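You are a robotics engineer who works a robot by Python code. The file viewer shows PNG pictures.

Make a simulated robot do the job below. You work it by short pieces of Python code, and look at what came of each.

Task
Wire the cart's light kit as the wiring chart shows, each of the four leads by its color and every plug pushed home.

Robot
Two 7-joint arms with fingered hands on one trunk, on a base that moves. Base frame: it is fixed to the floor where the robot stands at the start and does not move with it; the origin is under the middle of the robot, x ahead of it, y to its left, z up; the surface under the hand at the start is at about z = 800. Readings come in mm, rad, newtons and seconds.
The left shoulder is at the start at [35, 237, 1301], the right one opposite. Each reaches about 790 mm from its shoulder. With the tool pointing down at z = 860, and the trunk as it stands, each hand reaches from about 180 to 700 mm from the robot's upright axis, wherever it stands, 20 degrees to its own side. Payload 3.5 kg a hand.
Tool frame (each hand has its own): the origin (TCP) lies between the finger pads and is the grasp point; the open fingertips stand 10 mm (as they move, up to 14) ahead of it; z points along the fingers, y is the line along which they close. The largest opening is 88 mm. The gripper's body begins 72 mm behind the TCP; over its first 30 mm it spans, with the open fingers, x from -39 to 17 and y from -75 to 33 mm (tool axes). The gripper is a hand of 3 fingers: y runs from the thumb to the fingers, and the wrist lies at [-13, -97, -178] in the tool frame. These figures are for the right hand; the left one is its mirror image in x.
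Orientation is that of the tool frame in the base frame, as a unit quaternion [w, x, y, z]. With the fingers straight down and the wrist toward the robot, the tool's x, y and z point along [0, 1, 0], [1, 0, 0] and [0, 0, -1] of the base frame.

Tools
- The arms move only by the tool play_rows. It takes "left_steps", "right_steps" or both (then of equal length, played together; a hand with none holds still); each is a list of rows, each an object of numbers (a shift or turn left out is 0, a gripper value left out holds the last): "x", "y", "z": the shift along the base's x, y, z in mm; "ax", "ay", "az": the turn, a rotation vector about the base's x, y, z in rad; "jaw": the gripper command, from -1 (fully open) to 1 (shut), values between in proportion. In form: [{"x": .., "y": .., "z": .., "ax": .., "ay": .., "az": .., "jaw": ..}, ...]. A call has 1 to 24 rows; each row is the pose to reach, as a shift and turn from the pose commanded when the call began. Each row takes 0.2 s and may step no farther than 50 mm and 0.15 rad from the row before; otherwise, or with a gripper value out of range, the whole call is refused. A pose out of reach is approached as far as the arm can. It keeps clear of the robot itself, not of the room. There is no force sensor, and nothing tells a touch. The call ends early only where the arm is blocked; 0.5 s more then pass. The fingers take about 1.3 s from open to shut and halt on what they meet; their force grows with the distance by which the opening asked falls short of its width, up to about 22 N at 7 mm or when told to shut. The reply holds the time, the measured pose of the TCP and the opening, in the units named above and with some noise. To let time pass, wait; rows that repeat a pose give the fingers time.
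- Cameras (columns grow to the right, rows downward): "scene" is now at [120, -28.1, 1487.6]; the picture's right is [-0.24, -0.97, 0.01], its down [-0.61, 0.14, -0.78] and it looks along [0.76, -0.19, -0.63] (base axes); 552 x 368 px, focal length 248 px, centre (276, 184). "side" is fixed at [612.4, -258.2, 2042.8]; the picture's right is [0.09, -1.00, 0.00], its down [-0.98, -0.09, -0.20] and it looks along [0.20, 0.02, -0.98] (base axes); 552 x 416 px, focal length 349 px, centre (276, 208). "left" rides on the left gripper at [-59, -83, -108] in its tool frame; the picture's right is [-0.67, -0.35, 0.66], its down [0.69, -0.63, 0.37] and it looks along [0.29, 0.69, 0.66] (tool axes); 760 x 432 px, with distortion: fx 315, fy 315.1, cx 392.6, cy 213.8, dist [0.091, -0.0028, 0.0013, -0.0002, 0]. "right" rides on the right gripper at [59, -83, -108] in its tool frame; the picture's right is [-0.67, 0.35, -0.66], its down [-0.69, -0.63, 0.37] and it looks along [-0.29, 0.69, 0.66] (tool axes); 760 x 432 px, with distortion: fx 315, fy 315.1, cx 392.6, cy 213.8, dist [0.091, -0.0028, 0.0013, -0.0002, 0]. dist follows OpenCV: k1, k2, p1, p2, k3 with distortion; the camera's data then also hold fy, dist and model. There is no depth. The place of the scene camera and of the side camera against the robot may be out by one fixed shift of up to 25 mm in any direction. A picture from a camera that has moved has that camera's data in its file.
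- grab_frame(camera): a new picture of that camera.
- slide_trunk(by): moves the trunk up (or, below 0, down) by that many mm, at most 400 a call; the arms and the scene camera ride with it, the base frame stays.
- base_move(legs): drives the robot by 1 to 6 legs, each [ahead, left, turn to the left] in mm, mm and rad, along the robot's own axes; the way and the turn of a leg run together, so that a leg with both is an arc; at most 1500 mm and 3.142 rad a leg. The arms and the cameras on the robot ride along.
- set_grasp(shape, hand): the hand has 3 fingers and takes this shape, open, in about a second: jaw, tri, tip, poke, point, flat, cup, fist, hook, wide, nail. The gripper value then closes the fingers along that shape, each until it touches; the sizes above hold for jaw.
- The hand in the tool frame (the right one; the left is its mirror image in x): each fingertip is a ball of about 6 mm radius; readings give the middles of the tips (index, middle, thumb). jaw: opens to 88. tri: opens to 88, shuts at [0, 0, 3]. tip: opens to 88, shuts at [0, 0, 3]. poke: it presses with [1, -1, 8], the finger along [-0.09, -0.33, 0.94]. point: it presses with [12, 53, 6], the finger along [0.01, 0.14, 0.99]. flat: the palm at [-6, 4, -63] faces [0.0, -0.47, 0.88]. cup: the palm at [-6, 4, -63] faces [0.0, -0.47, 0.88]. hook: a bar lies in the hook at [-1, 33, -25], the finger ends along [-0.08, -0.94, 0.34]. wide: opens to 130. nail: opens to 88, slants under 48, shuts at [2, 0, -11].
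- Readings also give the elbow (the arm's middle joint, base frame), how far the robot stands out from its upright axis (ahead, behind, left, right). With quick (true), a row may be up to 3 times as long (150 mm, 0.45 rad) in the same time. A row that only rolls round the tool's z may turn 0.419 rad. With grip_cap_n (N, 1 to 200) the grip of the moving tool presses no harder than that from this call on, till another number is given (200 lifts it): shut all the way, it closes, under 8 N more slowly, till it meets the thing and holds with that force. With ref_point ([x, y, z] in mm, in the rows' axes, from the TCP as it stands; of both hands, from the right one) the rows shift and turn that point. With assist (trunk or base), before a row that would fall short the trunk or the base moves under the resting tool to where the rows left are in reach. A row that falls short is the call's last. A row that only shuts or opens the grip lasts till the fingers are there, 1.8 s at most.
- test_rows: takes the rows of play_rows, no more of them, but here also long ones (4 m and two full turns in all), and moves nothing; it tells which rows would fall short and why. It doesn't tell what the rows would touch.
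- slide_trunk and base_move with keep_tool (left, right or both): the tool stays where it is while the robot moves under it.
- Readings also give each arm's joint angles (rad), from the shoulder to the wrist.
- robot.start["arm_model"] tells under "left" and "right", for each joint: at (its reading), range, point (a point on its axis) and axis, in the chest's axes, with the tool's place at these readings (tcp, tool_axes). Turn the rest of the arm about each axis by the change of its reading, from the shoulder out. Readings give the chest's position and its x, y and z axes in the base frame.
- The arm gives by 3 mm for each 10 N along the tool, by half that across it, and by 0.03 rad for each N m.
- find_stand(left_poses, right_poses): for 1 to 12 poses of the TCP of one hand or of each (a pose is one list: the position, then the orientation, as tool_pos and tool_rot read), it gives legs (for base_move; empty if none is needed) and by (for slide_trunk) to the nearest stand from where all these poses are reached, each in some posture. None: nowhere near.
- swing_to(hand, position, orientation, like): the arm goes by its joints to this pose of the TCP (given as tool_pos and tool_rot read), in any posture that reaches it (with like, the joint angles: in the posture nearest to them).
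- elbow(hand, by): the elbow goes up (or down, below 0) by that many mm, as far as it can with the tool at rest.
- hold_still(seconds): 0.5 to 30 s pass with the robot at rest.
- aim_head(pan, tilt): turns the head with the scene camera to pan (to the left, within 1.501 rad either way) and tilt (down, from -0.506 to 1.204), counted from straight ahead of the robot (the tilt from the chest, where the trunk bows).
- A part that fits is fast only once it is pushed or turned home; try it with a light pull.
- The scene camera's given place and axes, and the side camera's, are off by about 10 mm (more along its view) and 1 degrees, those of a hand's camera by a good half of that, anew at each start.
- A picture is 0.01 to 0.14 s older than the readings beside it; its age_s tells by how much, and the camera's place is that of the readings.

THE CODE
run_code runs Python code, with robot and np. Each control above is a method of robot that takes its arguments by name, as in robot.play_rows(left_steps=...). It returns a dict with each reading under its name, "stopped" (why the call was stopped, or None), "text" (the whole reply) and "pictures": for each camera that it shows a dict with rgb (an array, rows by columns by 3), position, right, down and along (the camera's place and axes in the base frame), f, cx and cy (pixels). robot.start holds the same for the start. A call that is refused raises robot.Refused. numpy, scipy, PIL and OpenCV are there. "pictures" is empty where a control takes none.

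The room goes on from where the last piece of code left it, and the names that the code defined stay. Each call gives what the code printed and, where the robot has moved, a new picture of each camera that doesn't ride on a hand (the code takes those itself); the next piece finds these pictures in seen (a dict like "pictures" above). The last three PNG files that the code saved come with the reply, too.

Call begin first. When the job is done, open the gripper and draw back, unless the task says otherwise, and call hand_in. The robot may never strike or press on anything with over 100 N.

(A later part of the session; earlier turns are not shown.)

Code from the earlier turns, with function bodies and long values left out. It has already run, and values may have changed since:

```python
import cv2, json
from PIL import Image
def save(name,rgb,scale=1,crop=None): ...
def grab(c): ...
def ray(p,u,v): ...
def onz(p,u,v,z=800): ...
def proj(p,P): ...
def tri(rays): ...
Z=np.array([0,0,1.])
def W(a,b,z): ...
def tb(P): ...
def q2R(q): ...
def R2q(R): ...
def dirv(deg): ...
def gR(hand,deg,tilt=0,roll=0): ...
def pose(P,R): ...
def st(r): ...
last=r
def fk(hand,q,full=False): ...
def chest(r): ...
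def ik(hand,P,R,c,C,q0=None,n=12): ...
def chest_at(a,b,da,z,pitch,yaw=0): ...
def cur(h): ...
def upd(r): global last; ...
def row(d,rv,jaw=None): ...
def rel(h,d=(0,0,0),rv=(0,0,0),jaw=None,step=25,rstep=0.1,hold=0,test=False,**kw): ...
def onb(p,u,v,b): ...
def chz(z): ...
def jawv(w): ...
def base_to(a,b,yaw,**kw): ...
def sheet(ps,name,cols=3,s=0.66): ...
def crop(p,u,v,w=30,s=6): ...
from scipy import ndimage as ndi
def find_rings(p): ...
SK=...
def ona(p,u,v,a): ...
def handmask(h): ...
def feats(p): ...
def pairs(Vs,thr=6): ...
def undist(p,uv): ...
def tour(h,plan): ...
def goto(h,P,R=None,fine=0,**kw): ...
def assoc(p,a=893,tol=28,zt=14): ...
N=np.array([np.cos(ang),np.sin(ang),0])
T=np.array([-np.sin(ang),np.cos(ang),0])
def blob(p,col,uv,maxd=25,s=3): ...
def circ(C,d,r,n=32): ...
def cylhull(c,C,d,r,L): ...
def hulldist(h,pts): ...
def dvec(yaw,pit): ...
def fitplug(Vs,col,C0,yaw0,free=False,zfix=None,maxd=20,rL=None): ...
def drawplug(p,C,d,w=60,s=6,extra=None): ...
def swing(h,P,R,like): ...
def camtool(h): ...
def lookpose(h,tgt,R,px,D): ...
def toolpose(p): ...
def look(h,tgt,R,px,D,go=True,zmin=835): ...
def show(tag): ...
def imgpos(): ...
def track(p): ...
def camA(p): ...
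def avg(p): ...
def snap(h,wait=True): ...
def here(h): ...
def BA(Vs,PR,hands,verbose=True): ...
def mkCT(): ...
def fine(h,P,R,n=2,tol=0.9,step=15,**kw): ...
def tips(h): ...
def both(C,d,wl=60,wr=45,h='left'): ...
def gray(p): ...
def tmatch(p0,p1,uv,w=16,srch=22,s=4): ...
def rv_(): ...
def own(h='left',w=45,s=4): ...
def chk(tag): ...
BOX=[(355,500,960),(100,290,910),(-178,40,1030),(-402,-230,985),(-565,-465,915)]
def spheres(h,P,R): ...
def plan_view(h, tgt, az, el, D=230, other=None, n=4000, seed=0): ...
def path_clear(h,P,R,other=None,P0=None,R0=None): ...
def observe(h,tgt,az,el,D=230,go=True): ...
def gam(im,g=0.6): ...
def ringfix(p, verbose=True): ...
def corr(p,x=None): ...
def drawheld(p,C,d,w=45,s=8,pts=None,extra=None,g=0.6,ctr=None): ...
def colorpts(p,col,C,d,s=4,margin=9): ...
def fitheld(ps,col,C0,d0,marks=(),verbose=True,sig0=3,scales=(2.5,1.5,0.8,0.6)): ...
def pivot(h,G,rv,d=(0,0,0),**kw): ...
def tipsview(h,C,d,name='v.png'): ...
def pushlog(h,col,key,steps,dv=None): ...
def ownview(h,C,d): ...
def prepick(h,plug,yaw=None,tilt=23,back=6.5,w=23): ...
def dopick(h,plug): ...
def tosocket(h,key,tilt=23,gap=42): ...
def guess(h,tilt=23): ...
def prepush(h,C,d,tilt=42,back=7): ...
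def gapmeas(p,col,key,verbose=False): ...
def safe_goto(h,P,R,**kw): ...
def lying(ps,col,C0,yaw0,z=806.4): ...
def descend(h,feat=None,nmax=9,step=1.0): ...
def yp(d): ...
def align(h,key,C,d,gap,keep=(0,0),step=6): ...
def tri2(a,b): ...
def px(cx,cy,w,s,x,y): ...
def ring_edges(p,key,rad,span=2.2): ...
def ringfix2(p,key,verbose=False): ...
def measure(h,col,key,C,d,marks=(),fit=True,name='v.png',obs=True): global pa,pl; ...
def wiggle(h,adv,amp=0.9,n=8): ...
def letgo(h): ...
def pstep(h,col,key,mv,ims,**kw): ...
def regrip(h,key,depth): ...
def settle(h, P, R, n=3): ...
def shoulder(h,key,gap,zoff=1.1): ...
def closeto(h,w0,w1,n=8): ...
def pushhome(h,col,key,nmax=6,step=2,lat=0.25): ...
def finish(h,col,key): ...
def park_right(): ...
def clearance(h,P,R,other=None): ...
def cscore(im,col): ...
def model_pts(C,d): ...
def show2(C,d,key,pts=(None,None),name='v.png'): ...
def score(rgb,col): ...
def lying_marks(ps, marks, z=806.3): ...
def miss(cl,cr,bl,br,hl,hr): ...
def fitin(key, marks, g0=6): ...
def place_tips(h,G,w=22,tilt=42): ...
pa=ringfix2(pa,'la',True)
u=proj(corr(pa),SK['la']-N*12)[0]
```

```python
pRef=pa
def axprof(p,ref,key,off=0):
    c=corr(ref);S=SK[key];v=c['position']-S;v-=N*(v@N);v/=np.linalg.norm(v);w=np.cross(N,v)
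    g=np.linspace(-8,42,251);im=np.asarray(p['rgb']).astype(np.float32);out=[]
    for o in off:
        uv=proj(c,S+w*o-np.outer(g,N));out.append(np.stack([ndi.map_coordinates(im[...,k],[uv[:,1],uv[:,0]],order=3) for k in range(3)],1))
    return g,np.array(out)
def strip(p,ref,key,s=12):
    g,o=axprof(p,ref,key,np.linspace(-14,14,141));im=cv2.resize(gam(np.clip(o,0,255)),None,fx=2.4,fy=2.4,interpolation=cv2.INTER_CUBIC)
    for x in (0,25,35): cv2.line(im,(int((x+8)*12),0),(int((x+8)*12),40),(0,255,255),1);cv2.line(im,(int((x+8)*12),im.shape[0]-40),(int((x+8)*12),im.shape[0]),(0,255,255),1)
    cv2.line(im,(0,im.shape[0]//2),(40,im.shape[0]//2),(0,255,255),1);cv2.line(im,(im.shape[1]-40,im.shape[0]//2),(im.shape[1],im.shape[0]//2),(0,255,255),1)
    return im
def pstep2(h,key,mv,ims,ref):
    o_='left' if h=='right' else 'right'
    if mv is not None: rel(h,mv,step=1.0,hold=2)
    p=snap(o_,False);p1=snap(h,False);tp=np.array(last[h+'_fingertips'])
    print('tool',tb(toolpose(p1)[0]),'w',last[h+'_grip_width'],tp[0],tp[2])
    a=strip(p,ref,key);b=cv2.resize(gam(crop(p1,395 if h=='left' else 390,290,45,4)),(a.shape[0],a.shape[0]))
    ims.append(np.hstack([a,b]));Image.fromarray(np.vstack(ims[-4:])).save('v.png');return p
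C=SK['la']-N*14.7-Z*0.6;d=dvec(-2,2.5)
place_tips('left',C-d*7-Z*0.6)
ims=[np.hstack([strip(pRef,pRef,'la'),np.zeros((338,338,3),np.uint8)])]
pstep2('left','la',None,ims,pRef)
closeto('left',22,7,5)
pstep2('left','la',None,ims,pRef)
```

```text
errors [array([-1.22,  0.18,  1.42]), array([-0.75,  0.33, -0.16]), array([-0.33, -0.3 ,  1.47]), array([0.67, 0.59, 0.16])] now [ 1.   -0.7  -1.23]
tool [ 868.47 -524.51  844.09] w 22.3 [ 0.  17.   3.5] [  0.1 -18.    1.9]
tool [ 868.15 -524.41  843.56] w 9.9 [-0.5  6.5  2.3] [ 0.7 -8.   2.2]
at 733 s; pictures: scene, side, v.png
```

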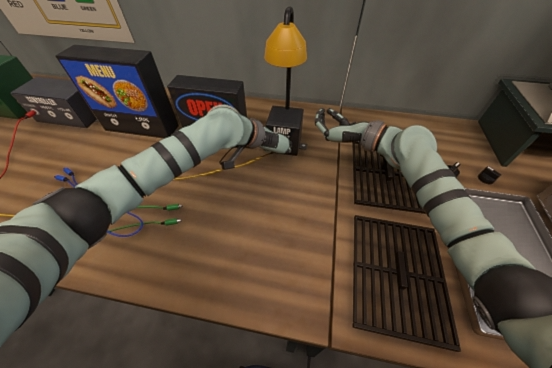

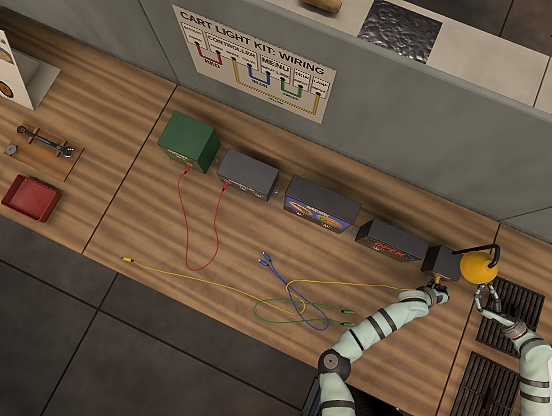

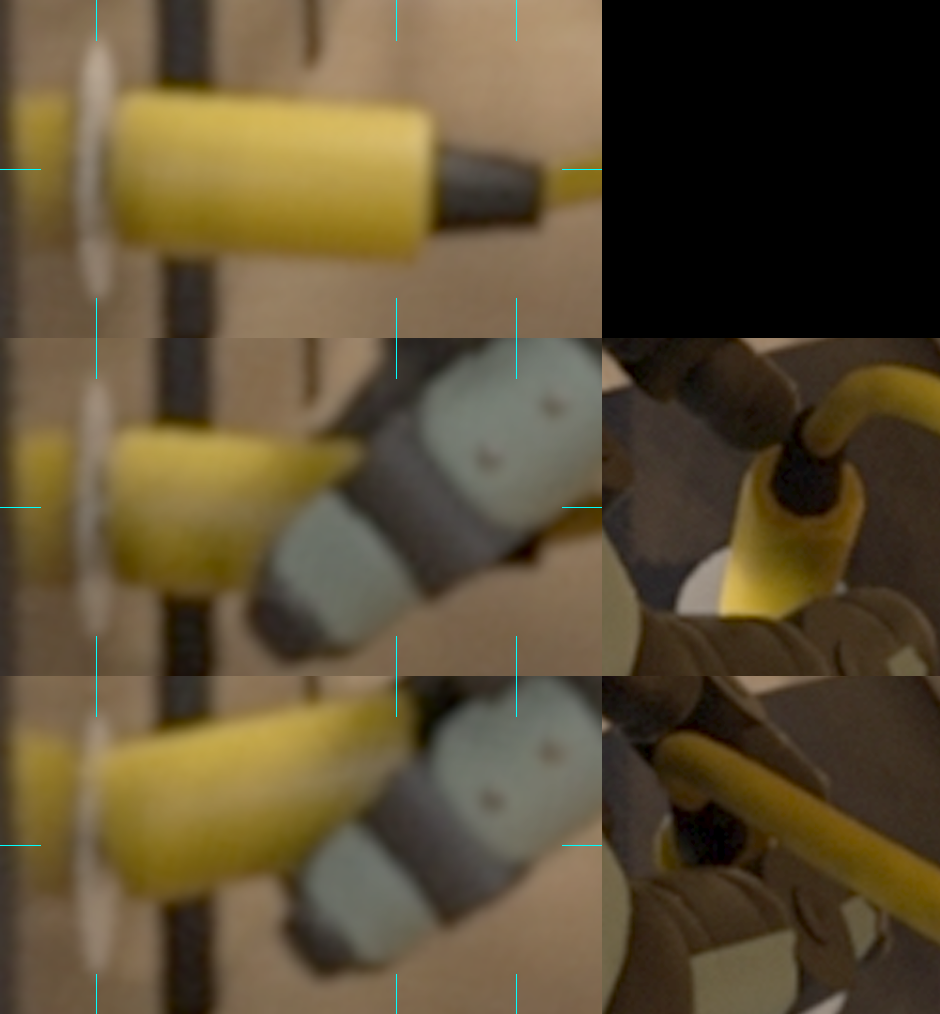

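```python
rel('left',jaw=jawv(20));rel('left',jaw=jawv(20),hold=1)
ims=[];pstep2('left','la',None,ims,pRef)
pstep2('left','la',3.0*Z+0.5*T,ims,pRef)
```

```text
tool [ 867.7  -524.23  844.08] w 20.2 [ 0.8 15.7  2.5] [  0.1 -18.    2.7]
tool [ 869.32 -522.52  848.8 ] w 20.2 [ 0.8 15.7  2.5] [  0.1 -18.    2.7]
at 736 s; pictures: scene, side, v.png
```

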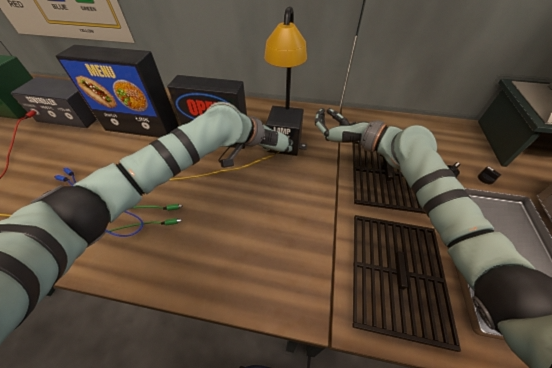

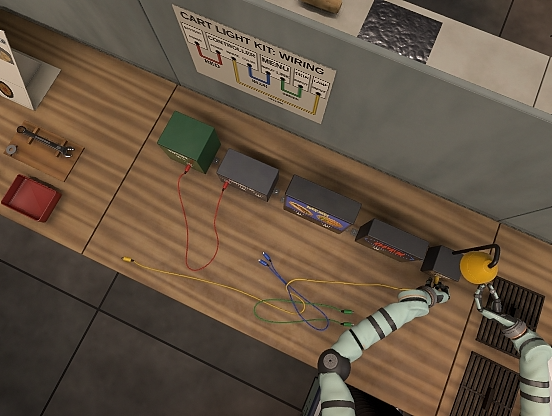

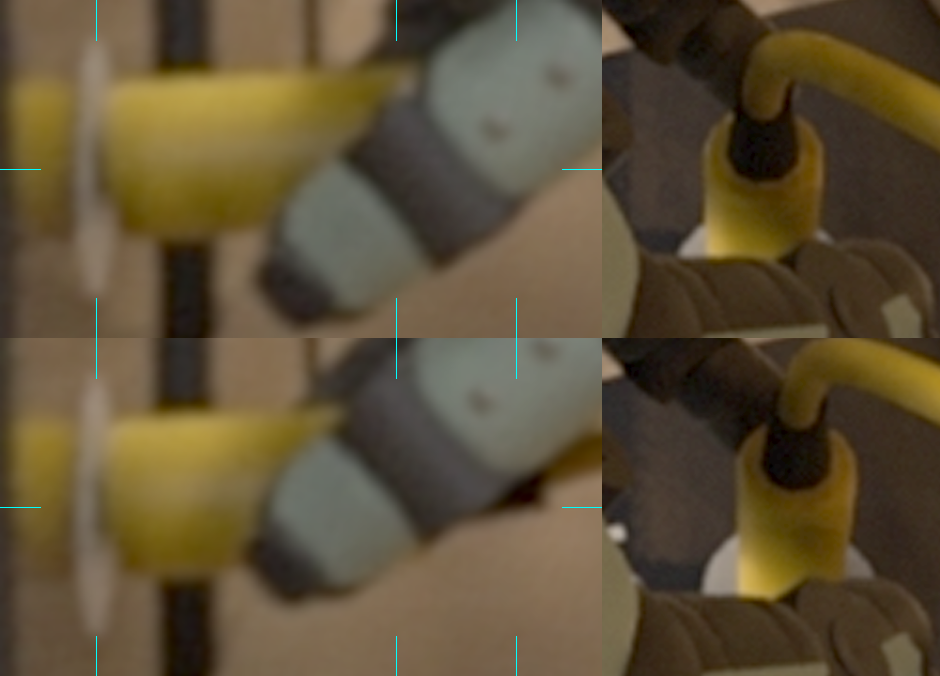

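```python
rel('left',-1.5*N-0.5*T,hold=2)
ims=[]
closeto('left',20,9,5)
pstep2('left','la',None,ims,pRef)
```

```text
tool [ 866.97 -524.54  848.16] w 13.7 [-1.1 10.3  2.4] [ 0.5 -9.8  2.1]
at 740 s; pictures: scene, side, v.png
```

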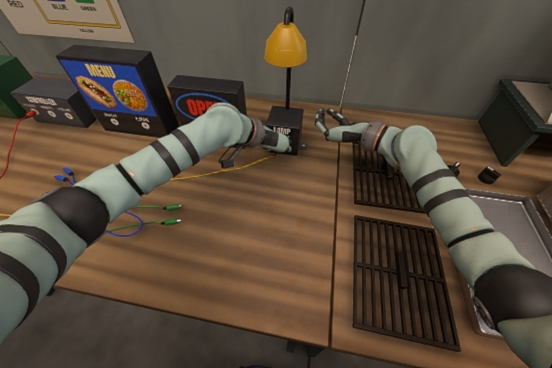

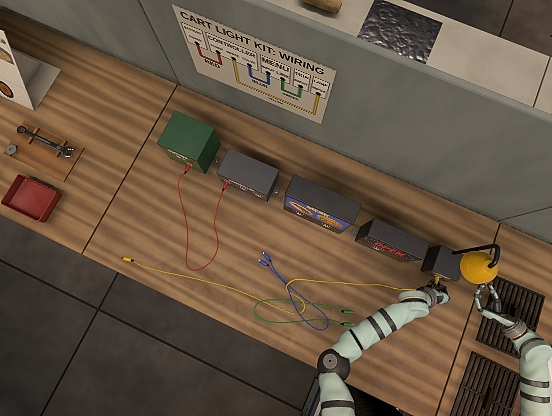

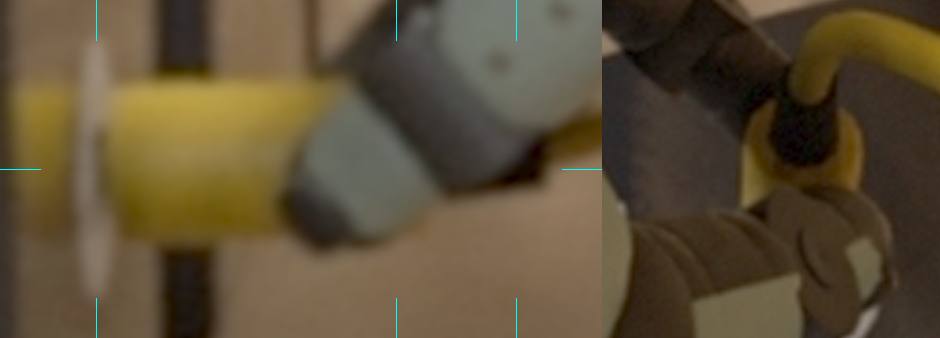

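```python
closeto('left',5,4.5,1)
ims=[];ps_=[]
for i in range(4):
    ps_.append(pstep2('left','la',1.5*N+0.2*T-0.35*Z,ims,pRef))
```

```text
tool [ 868.07 -523.69  848.3 ] w 10.4 [-2.4 10.4  2.7] [-0.3 -9.8  2.6]
tool [ 868.39 -523.81  848.19] w 10.5 [-2.4 10.4  2.7] [-1.1 -8.9  2.3]
tool [ 870.28 -523.25  848.17] w 10.6 [-2.4 10.4  2.7] [-1.9 -8.7  2.3]
tool [ 869.94 -523.28  847.85] w 10.6 [-2.4 10.4  2.7] [-1.9 -8.7  2.3]
at 745 s; pictures: scene, side, v.png
```

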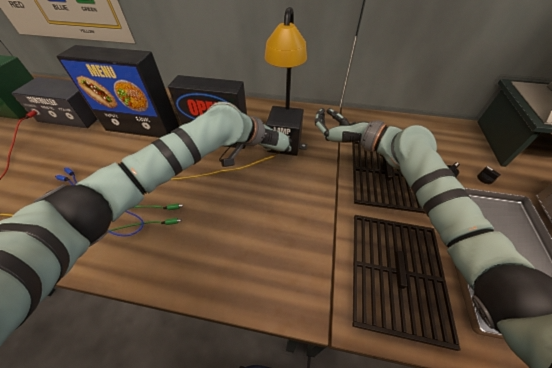

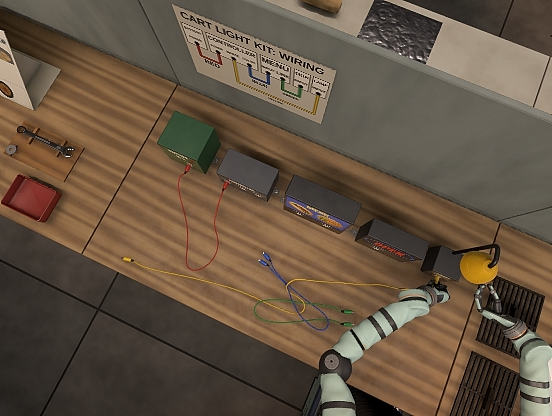

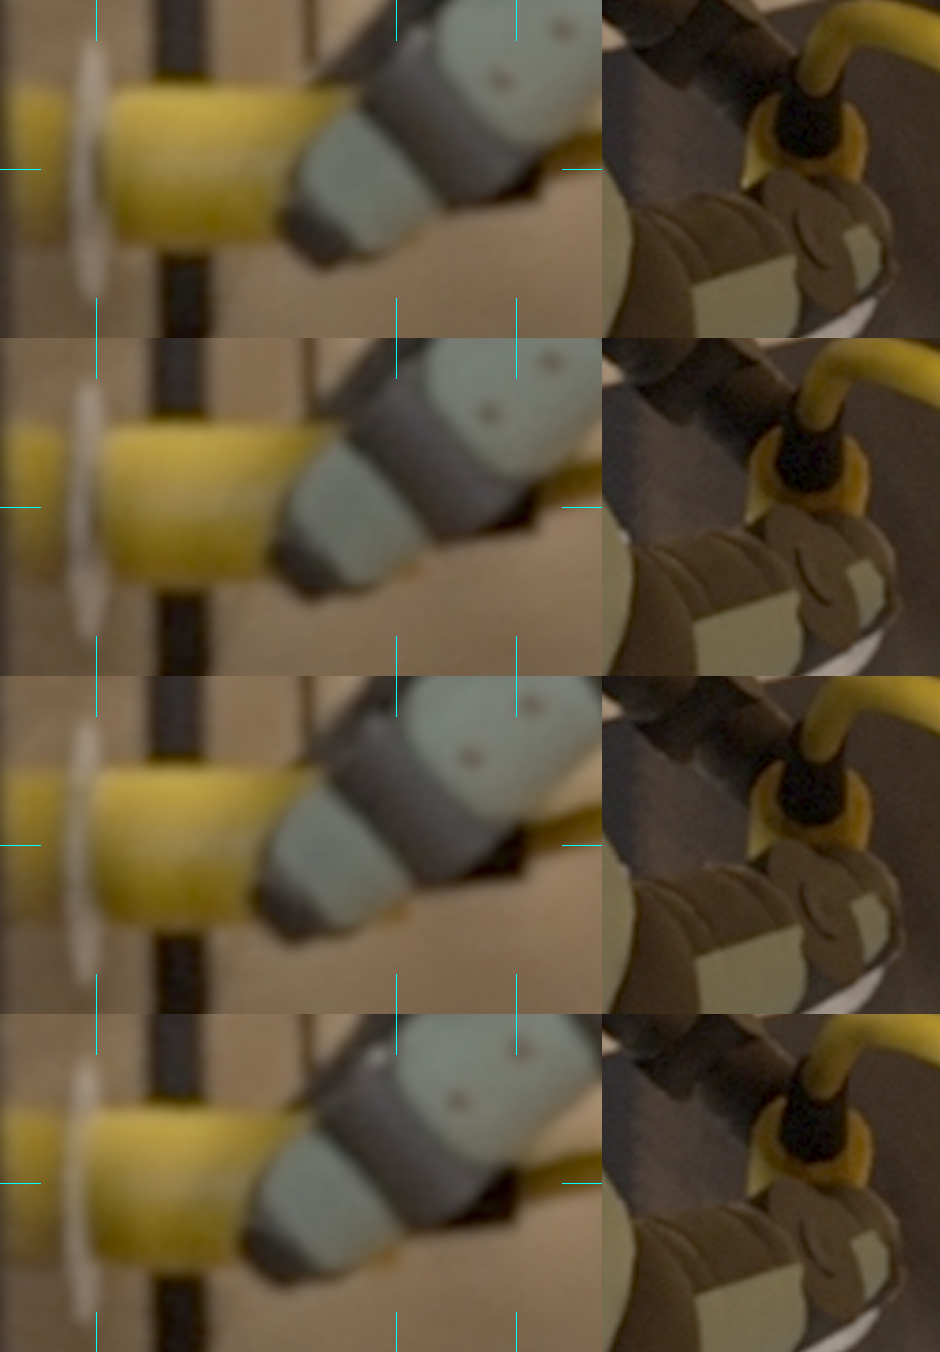

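```python
def ringsleeve(p,ref,key,offs=(-3.4,-3,-2.6)):
    g,o=axprof(p,ref,key,[-9.5,-8.8,-8,8,8.8,9.5]);v=o.min(2).mean(0);m=(g>-5)&(g<3);v=v[m];w=np.maximum(v-(v.max()+v.min())/2,0);r=(g[m]*w).sum()/w.sum()
    g,o=axprof(p,ref,key,offs);v=o.mean((0,2));m=(g>33)&(g<40);dv=np.maximum(np.gradient(v),0)[m];dv=np.maximum(dv-dv.max()*0.5,0);s=(g[m]*dv).sum()/dv.sum()
    return round(r,2),round(s,2),round(s-r,2)
for i in range(2):
    ps_.append(pstep2('left','la',1.3*N+0.15*T-0.1*Z,ims,pRef))
for p in [pRef]+ps_: print(ringsleeve(p,pRef,'la'),ringsleeve(p,pRef,'la',(3.4,3,2.6)))
```

```text
tool [ 870.38 -523.42  847.65] w 10.6 [-2.4 10.4  2.7] [-1.9 -8.7  2.3]
tool [ 872.82 -524.1   849.32] w 10.6 [-1.1 10.   3. ] [-1.9 -8.7  2.3]
(np.float64(0.09), np.float64(36.05), np.float64(35.96)) (np.float64(0.09), np.float64(37.25), np.float64(37.16))
(np.float64(-0.34), np.float64(33.86), np.float64(34.19)) (np.float64(-0.34), np.float64(37.08), np.float64(37.42))
(np.float64(-0.6), np.float64(33.65), np.float64(34.26)) (np.float64(-0.6), np.float64(35.75), np.float64(36.36))
(np.float64(-0.86), np.float64(37.56), np.float64(38.42)) (np.float64(-0.86), np.float64(35.8), np.float64(36.65))
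(np.float64(-0.9), np.float64(36.58), np.float64(37.48)) (np.float64(-0.9), np.float64(35.11), np.float64(36.01))
(np.float64(-1.3), np.float64(35.93), np.float64(37.23)) (np.float64(-1.3), np.float64(34.74), np.float64(36.05))
(np.float64(-1.63), np.float64(33.96), np.float64(35.58)) (np.float64(-1.63), np.float64(34.38), np.float64(36.01))
at 747 s; pictures: scene, side, v.png
```

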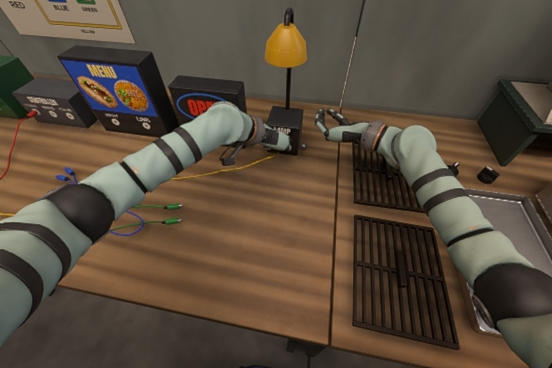

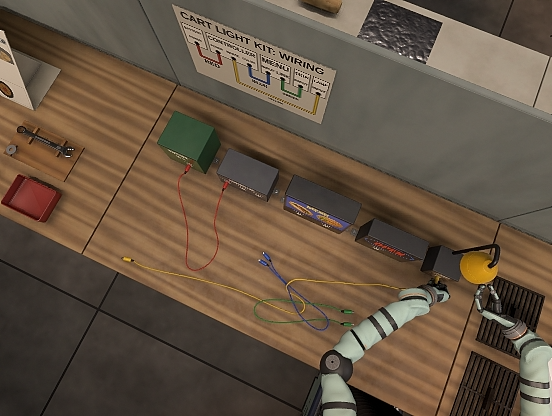

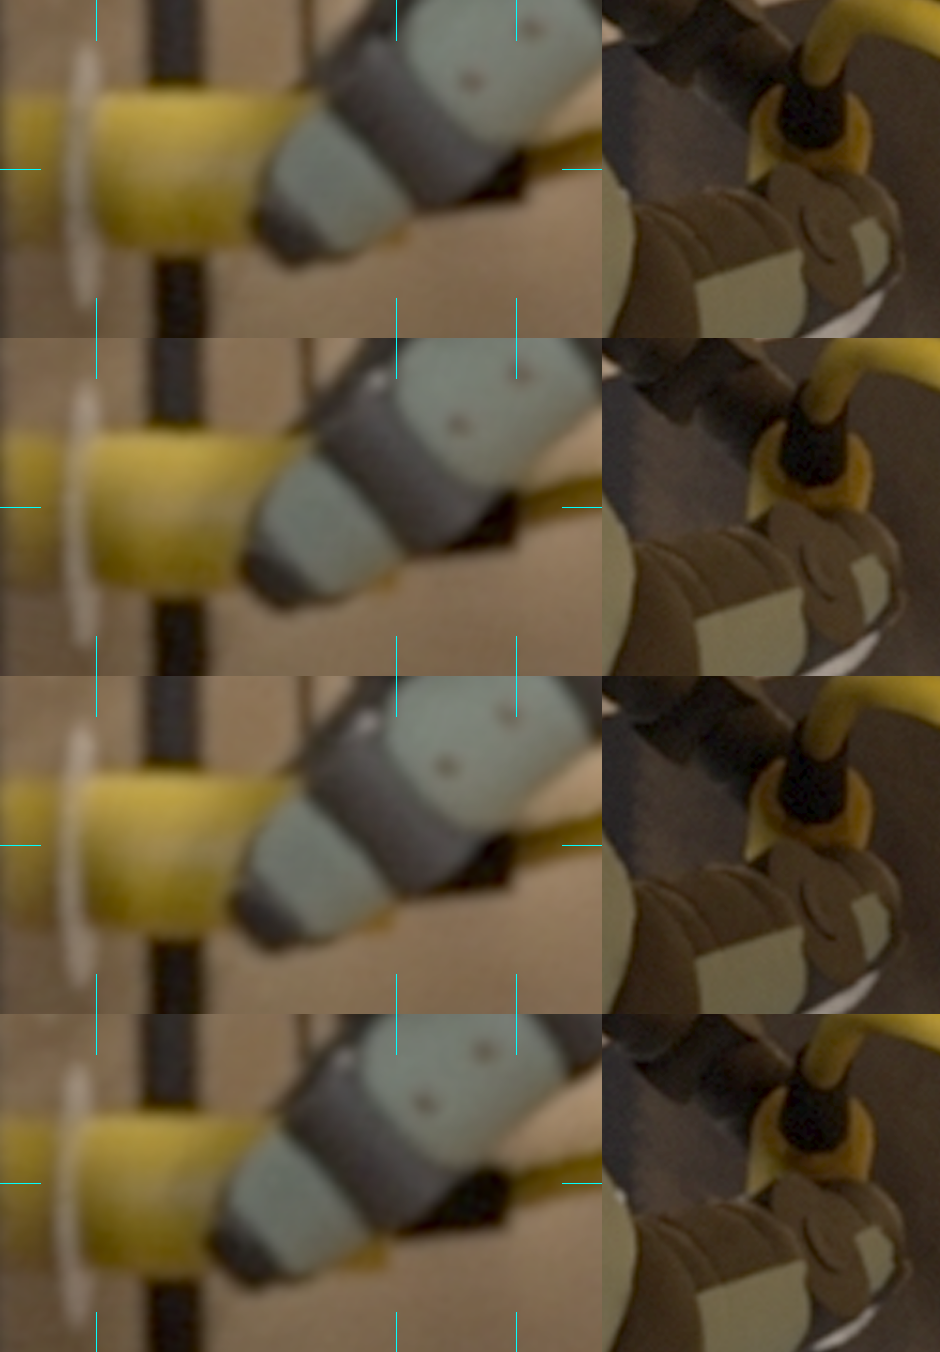

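```python
ims=[];ps_=[]
ps_.append(pstep2('left','la',-3.0*N-0.5*T+0.6*Z,ims,pRef))
ps_.append(pstep2('left','la',-1.8*N-0.3*T+0.4*Z,ims,pRef))
ps_.append(pstep2('left','la',-1.0*N-0.1*T+0.2*Z,ims,pRef))
ps_.append(pstep2('left','la',-0.8*N,ims,pRef))
for p in ps_: print(ringsleeve(p,pRef,'la',(3.4,3,2.6)))
```

```text
tool [ 870.36 -523.96  849.22] w 10.5 [-1.1 10.   3. ] [-1.1 -8.4  2. ]
tool [ 869.74 -524.32  848.32] w 10.6 [-1.1 10.   3. ] [-1.1 -8.4  2. ]
tool [ 869.24 -524.13  847.88] w 10.6 [-1.1 10.   3. ] [ 0.4 -8.4  1.9]
tool [ 869.28 -524.17  847.54] w 10.3 [-1.1 10.   3. ] [ 0.4 -8.4  1.9]
(np.float64(-0.62), np.float64(35.42), np.float64(36.04))
(np.float64(-0.48), np.float64(35.66), np.float64(36.15))
(np.float64(-0.26), np.float64(35.71), np.float64(35.97))
(np.float64(-0.11), np.float64(36.04), np.float64(36.15))
at 751 s; pictures: scene, side, v.png
```

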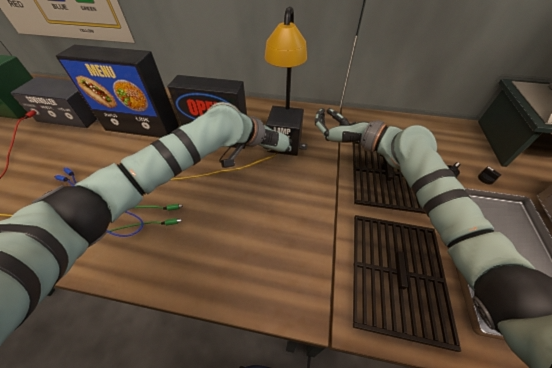

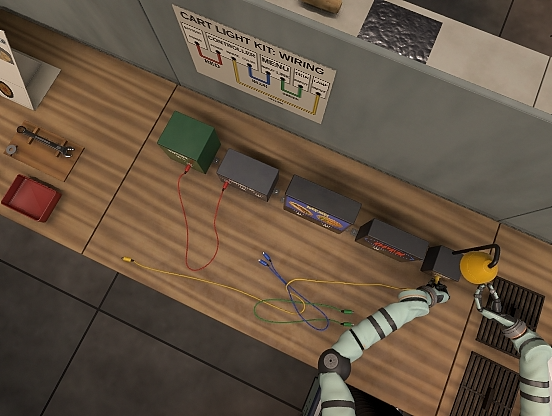

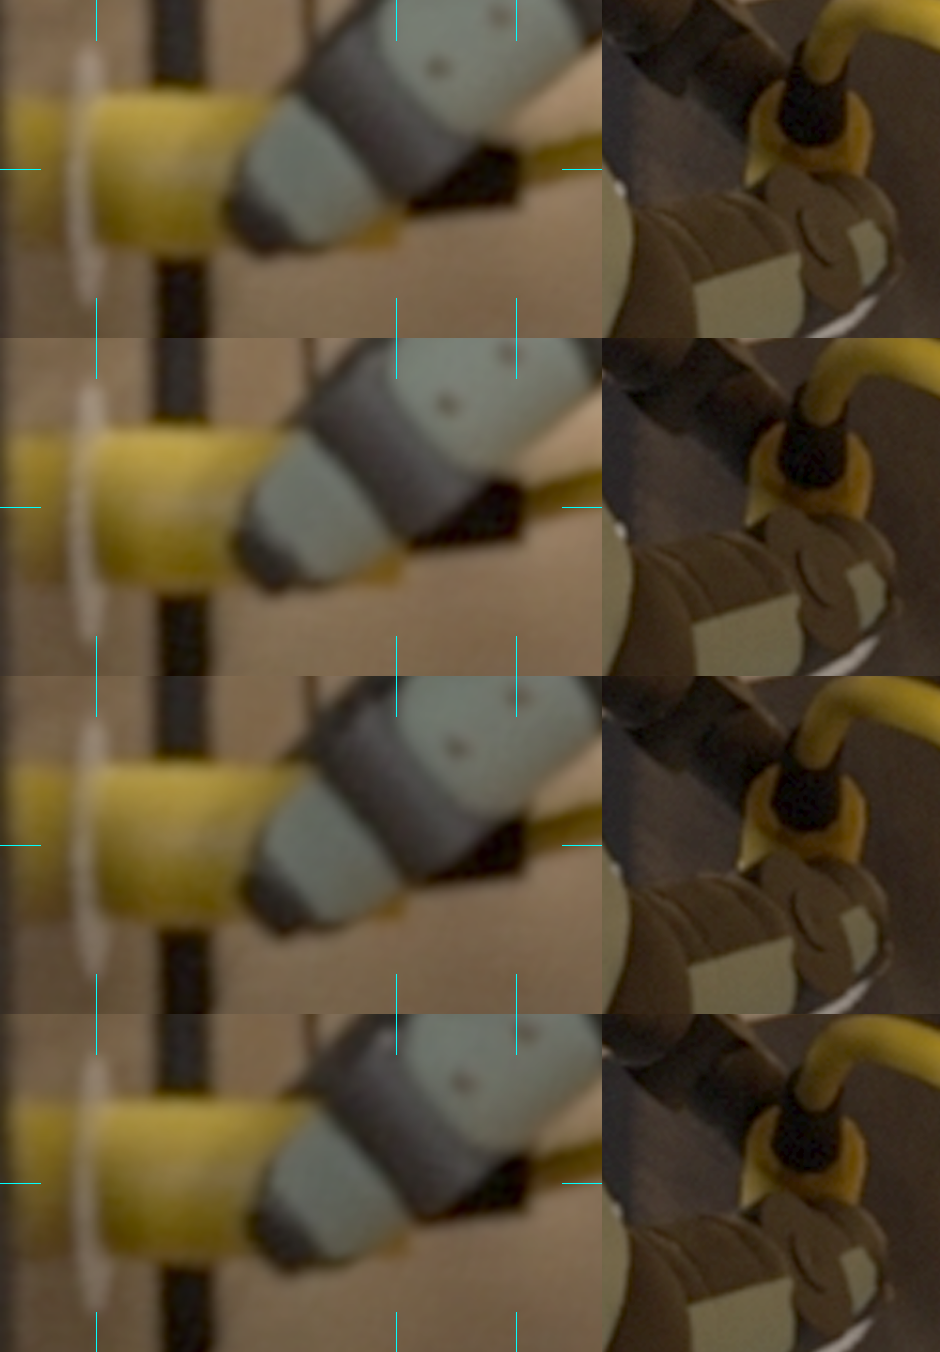

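```python
ims=[];ps_=[]
ps_.append(pstep2('left','la',-0.8*N,ims,pRef))
ps_.append(pstep2('left','la',-0.8*N,ims,pRef))
for p in ps_: print(ringsleeve(p,pRef,'la',(3.4,3,2.6)))
```

```text
tool [ 869.05 -523.93  847.45] w 10.2 [-1.1 10.   3. ] [ 1.5 -8.6  2.1]
tool [ 869.1  -523.68  847.67] w 10.3 [-2.1  9.5  3.8] [ 1.5 -8.6  2.1]
(np.float64(-0.03), np.float64(36.05), np.float64(36.08))
(np.float64(-0.08), np.float64(36.17), np.float64(36.25))
at 753 s; pictures: scene, side, v.png
```

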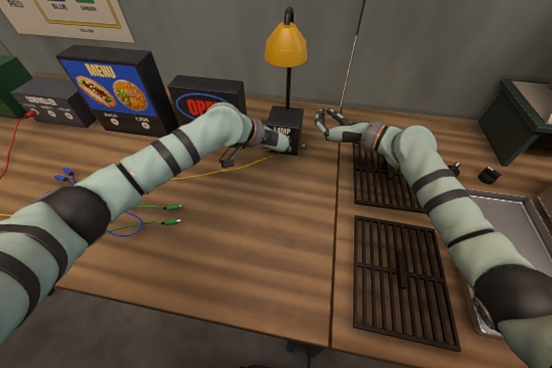

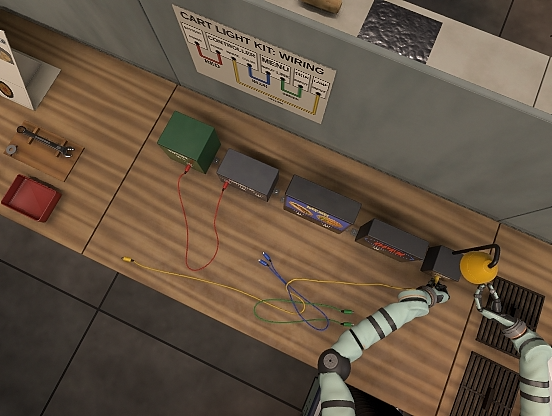

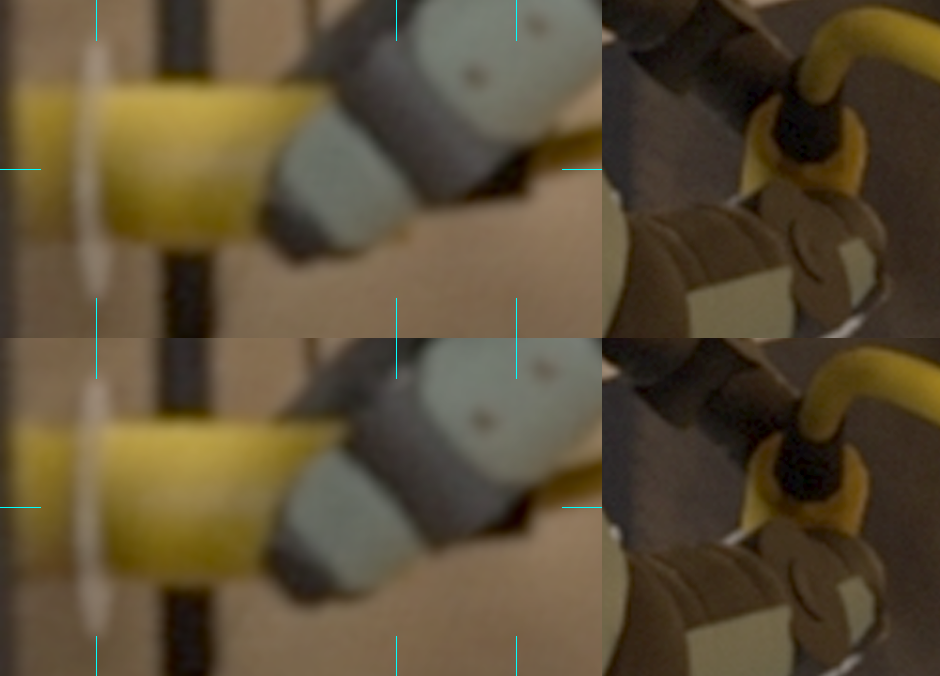

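```python
ims=[];ps_=[]
ps_.append(pstep2('left','la',6.5*N+0.7*T-1.0*Z,ims,pRef))
rel('left',-4.5*N-0.6*T+0.9*Z,step=1.5,hold=2)
rel('left',jaw=jawv(24));rel('left',jaw=jawv(24),hold=1)
rel('left',-8*N+14*Z,step=6);rel('left',-30*N+30*Z,step=15)
ps_.append(pstep2('left','la',None,ims,pRef))
for p in ps_: print(ringsleeve(p,pRef,'la',(3.4,3,2.6)))
Image.fromarray(np.vstack([strip(pRef,pRef,'la'),strip(ps_[1],pRef,'la')])).save('v0.png')
```

```text
tool [ 871.54 -522.97  849.08] w 10.7 [-0.6 10.2  2.2] [-0.7 -9.4  1.6]
tool [ 832.65 -524.35  893.5 ] w 25.6 [ 0.4 17.9  3.2] [  0.8 -17.5   1.8]
(np.float64(-1.08), np.float64(35.14), np.float64(36.22))
(np.float64(-0.23), np.float64(35.9), np.float64(36.13))
at 760 s; pictures: scene, side, v.png, v0.png
```

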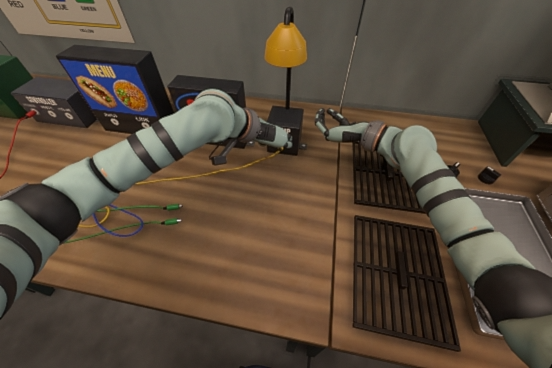

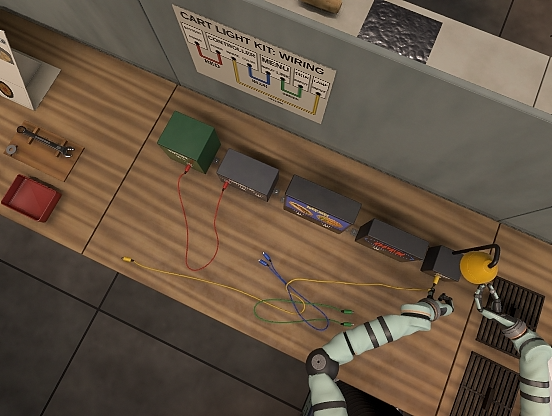

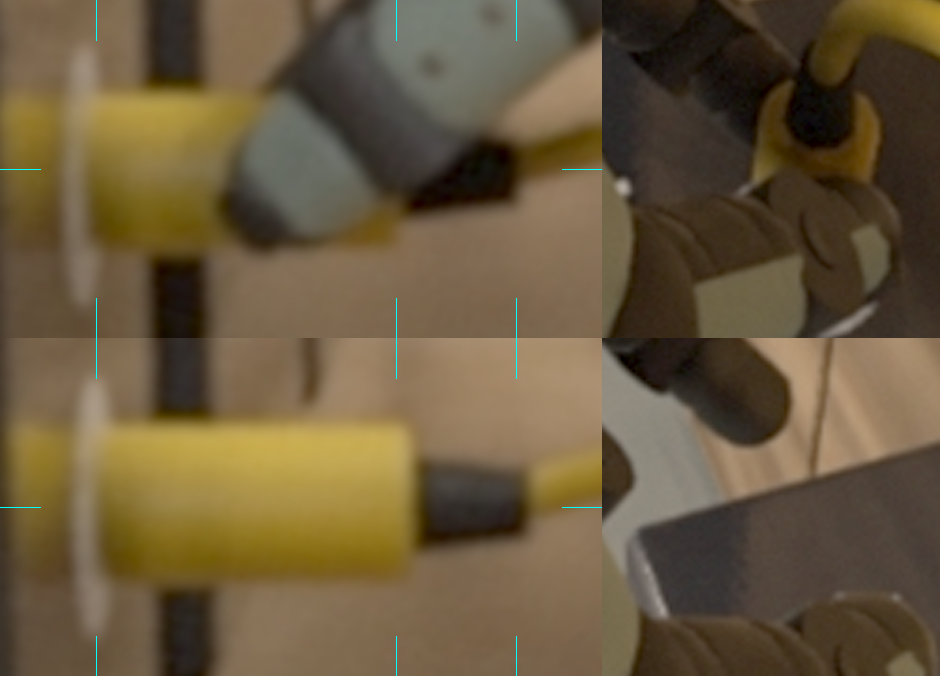

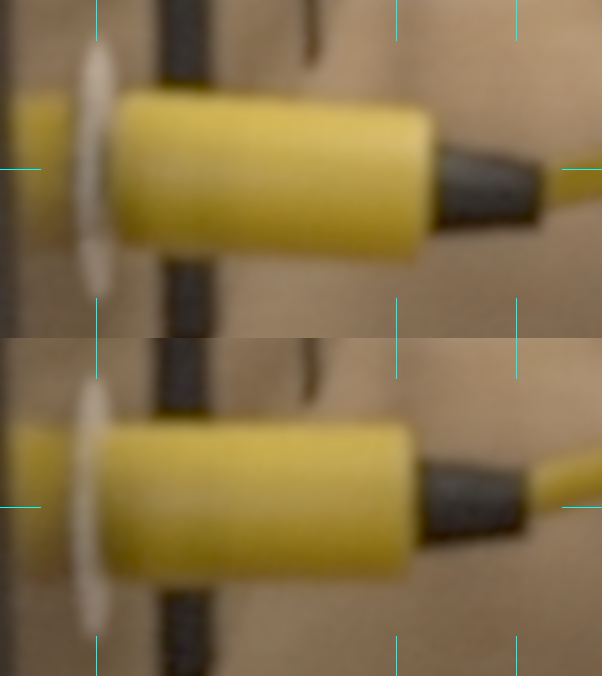

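```python
laHome=ps_[1];laRef=pRef
print(safe_goto('left',W(690,-420,960),gR('left',10,10)))
pa=observe('right',SK['la']-N*15,22,16,230)
pa=ringfix2(pa,'la',True);print('gap',gapmeas(pa,'yellow','la',True))
print(park_right())
st(last)
p=grab('side');save('v.png',p['rgb'],4,(110,200,460,350)) if False else Image.fromarray(cv2.resize(gam(np.asarray(p['rgb'])[200:350,110:460],0.8),None,fx=4,fy=4,interpolation=cv2.INTER_CUBIC)).save('v.png')
```

```text
True
view [ 834.89 -589.69  965.61] px [247. 101.] clear 42 26 reach 497
ring right 56 [ 1.58 -0.13  0.  ] 0.13
[1.7 1.7 1.7 1.7 1.7]
gap 1.7000000000000002
True
left tb [ 686.96 -420.2   957.8 ] w 25.6 q [0.909, 1.251, -0.637, 1.922, 2.056, -1.288, -0.339] elb [ 429.51 -144.36 1098.8 ]
right tb [ 642.77 -830.51  980.6 ] w 2.9 q [0.777, 1.098, -0.351, 2.061, 2.066, -1.62, 0.183] elb [  433.06 -1116.55  1052.4 ]
base [ 203.17 -637.56] -0.337 chest [ 219.45 -636.86 1145.2 ] pitch -7.845366569809827 [[0.934, -0.3267, -0.1446], [0.3302, 0.9439, 0.0], [0.1365, -0.0477, 0.9895]] [-223.0, 232.0] [506.0, 251.0, 564.0, 555.0] stopped None t 770.2
at 770 s; pictures: scene, side, v.png
```

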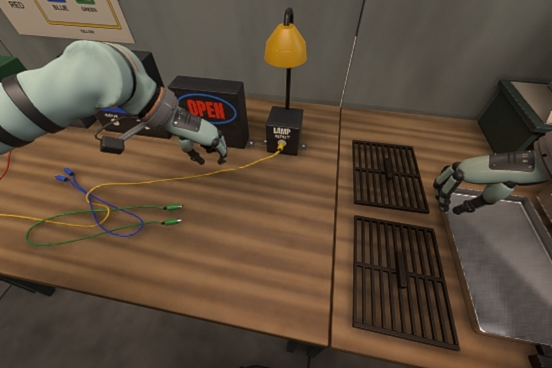

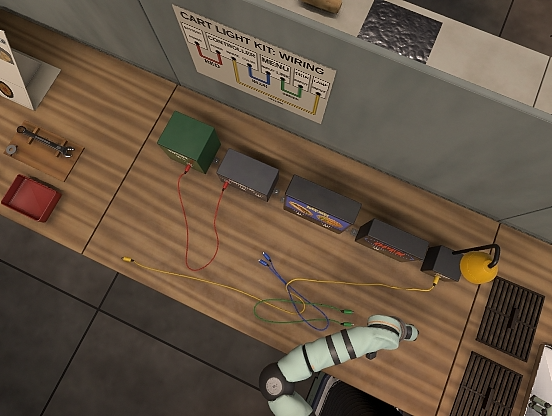

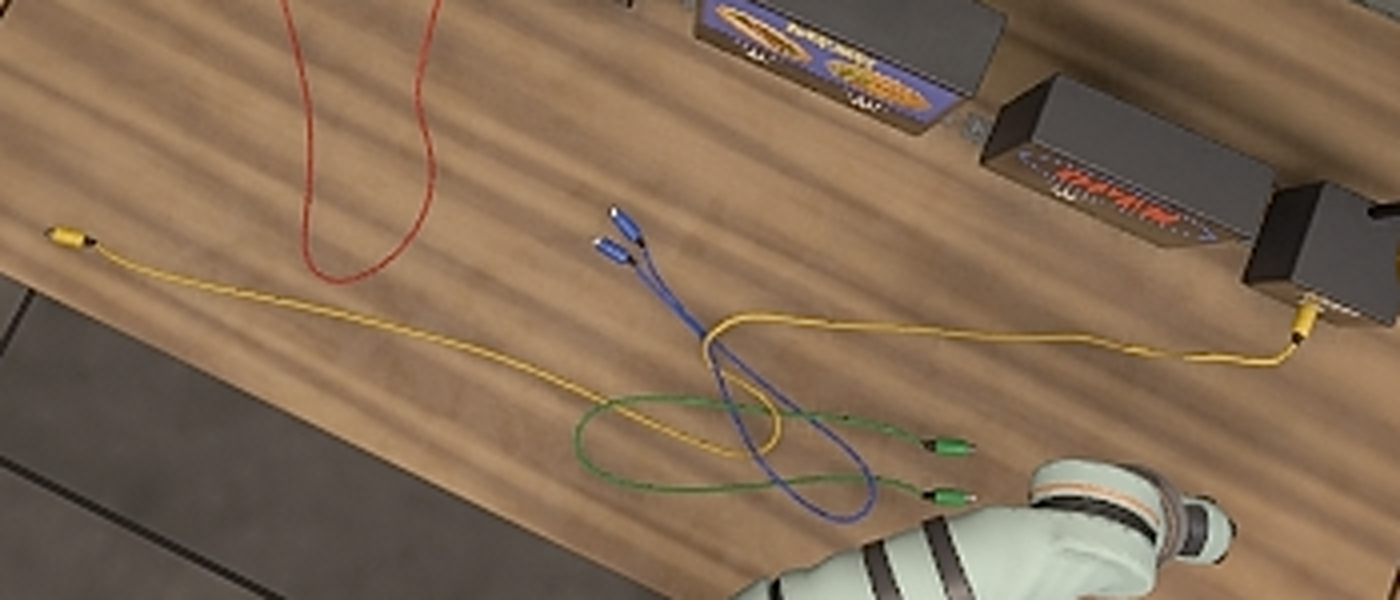

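```python
la22=pa
Image.fromarray(np.hstack([drawheld(pa,SK['la']-N*12.5,N,36,10,extra=[SK['la']]),gam(crop(pa,*np.round(proj(corr(pa),SK['la']-N*12.5)[0]),36,10))])).save('v0.png')
Image.fromarray(strip(pa,pa,'la')).save('v1.png')
```

```text
at 770 s; pictures: v0.png, v1.png
```

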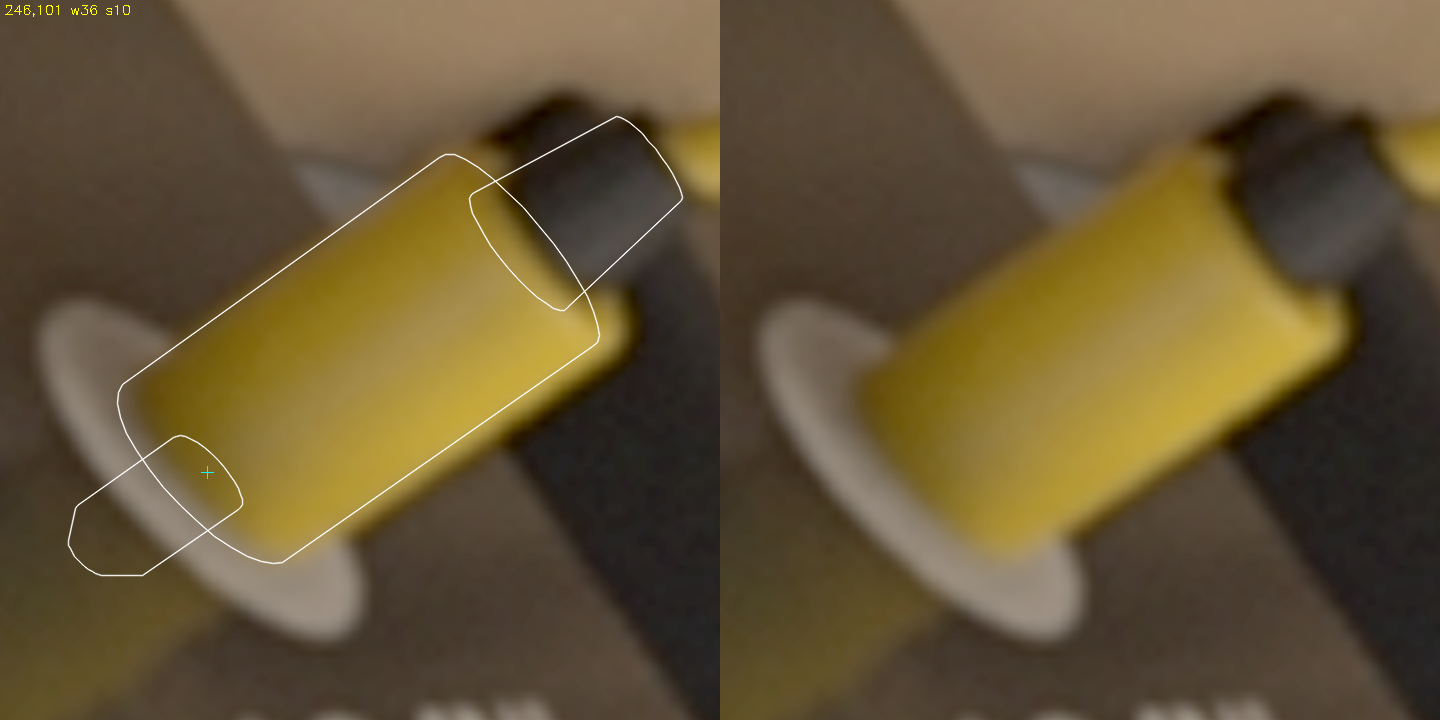

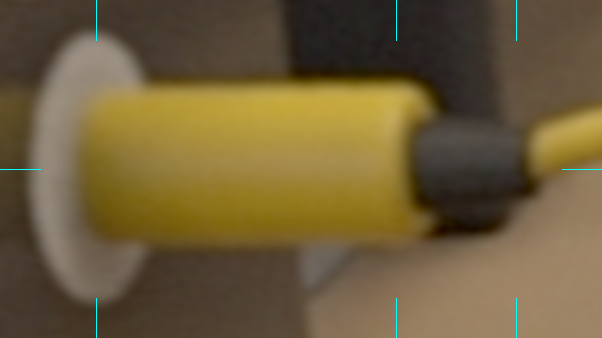

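```python
base_to(208,110,0)
st(last)
for az,el,D in [(22,16,230),(5,10,250),(5,25,250),(8,25,250),(10,25,250)]:
    print(az,el,D);observe('right',SK['pw']-N*12,az,el,D,go=False)
```

```text
left tb [685.15 319.57 956.8 ] w 25.6 q [0.911, 1.25, -0.639, 1.923, 2.054, -1.288, -0.335] elb [ 422.05  588.25 1097.9 ]
right tb [644.57 -90.75 980.3 ] w 2.9 q [0.775, 1.098, -0.349, 2.059, 2.068, -1.62, 0.178] elb [ 432.58 -377.59 1055.4 ]
base [200.3   96.75] -0.325 chest [ 218.48   99.29 1146.6 ] pitch -7.926346465420047 [[0.9377, -0.3159, -0.1446], [0.3189, 0.9478, -0.0025], [0.1379, -0.0437, 0.9895]] [-223.0, 231.0] [506.0, 252.0, 566.0, 553.0] stopped None t 774.0
22 16 230
view [898.36 156.06 958.4 ] px [230.  83.] clear 35 35 reach 538
5 10 250
no view 0 []
5 25 250
no view 0 []
8 25 250
no view 0 []
10 25 250
view [910.17 169.18 970.77] px [315.  75.] clear 19 19 reach 557
at 774 s; pictures: scene, side
```

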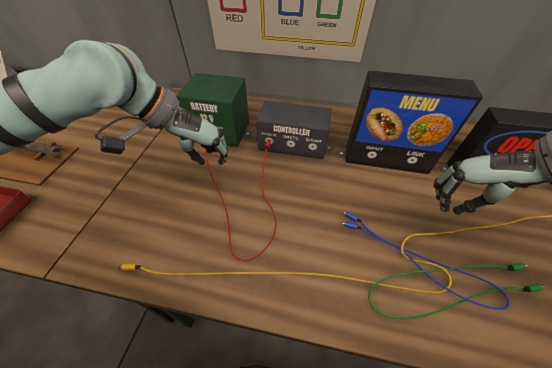

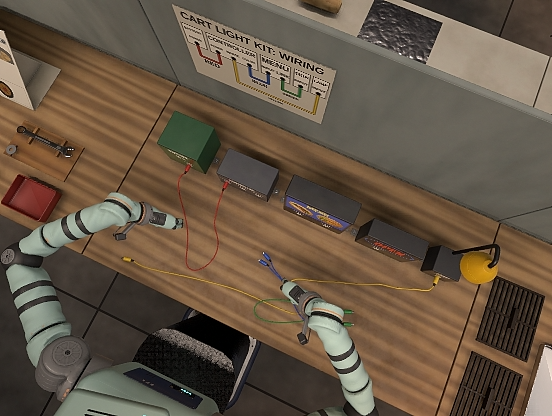

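```python
p22=ringfix2(observe('right',SK['pw']-N*15,22,16,230),'pw',True);print(gapmeas(p22,'red','pw',True))
p10=ringfix2(observe('right',SK['pw']-N*12,10,25,250),'pw',True);print(gapmeas(p10,'red','pw',True))
Image.fromarray(np.vstack([np.hstack([strip(la22,la22,'la'),strip(laHome,laRef,'la')]),np.hstack([strip(p22,p22,'pw'),strip(p10,p10,'pw')])])).save('v.png')
```

```text
view [895.36 156.06 958.4 ] px [230.  83.] clear 35 35 reach 536
ring right 57 [ 0.27 -0.7   0.01] 0.07
[1.  1.2 1.2 1.3 1.3]
1.2000000000000002
view [896.2  174.32 978.24] px [304.  76.] clear 19 19 reach 547
ring right 72 [ 1.68 -0.6   0.  ] 0.17
[1.4 1.4 1.5 1.5 1.5]
1.5
at 781 s; pictures: scene, side, v.png
```

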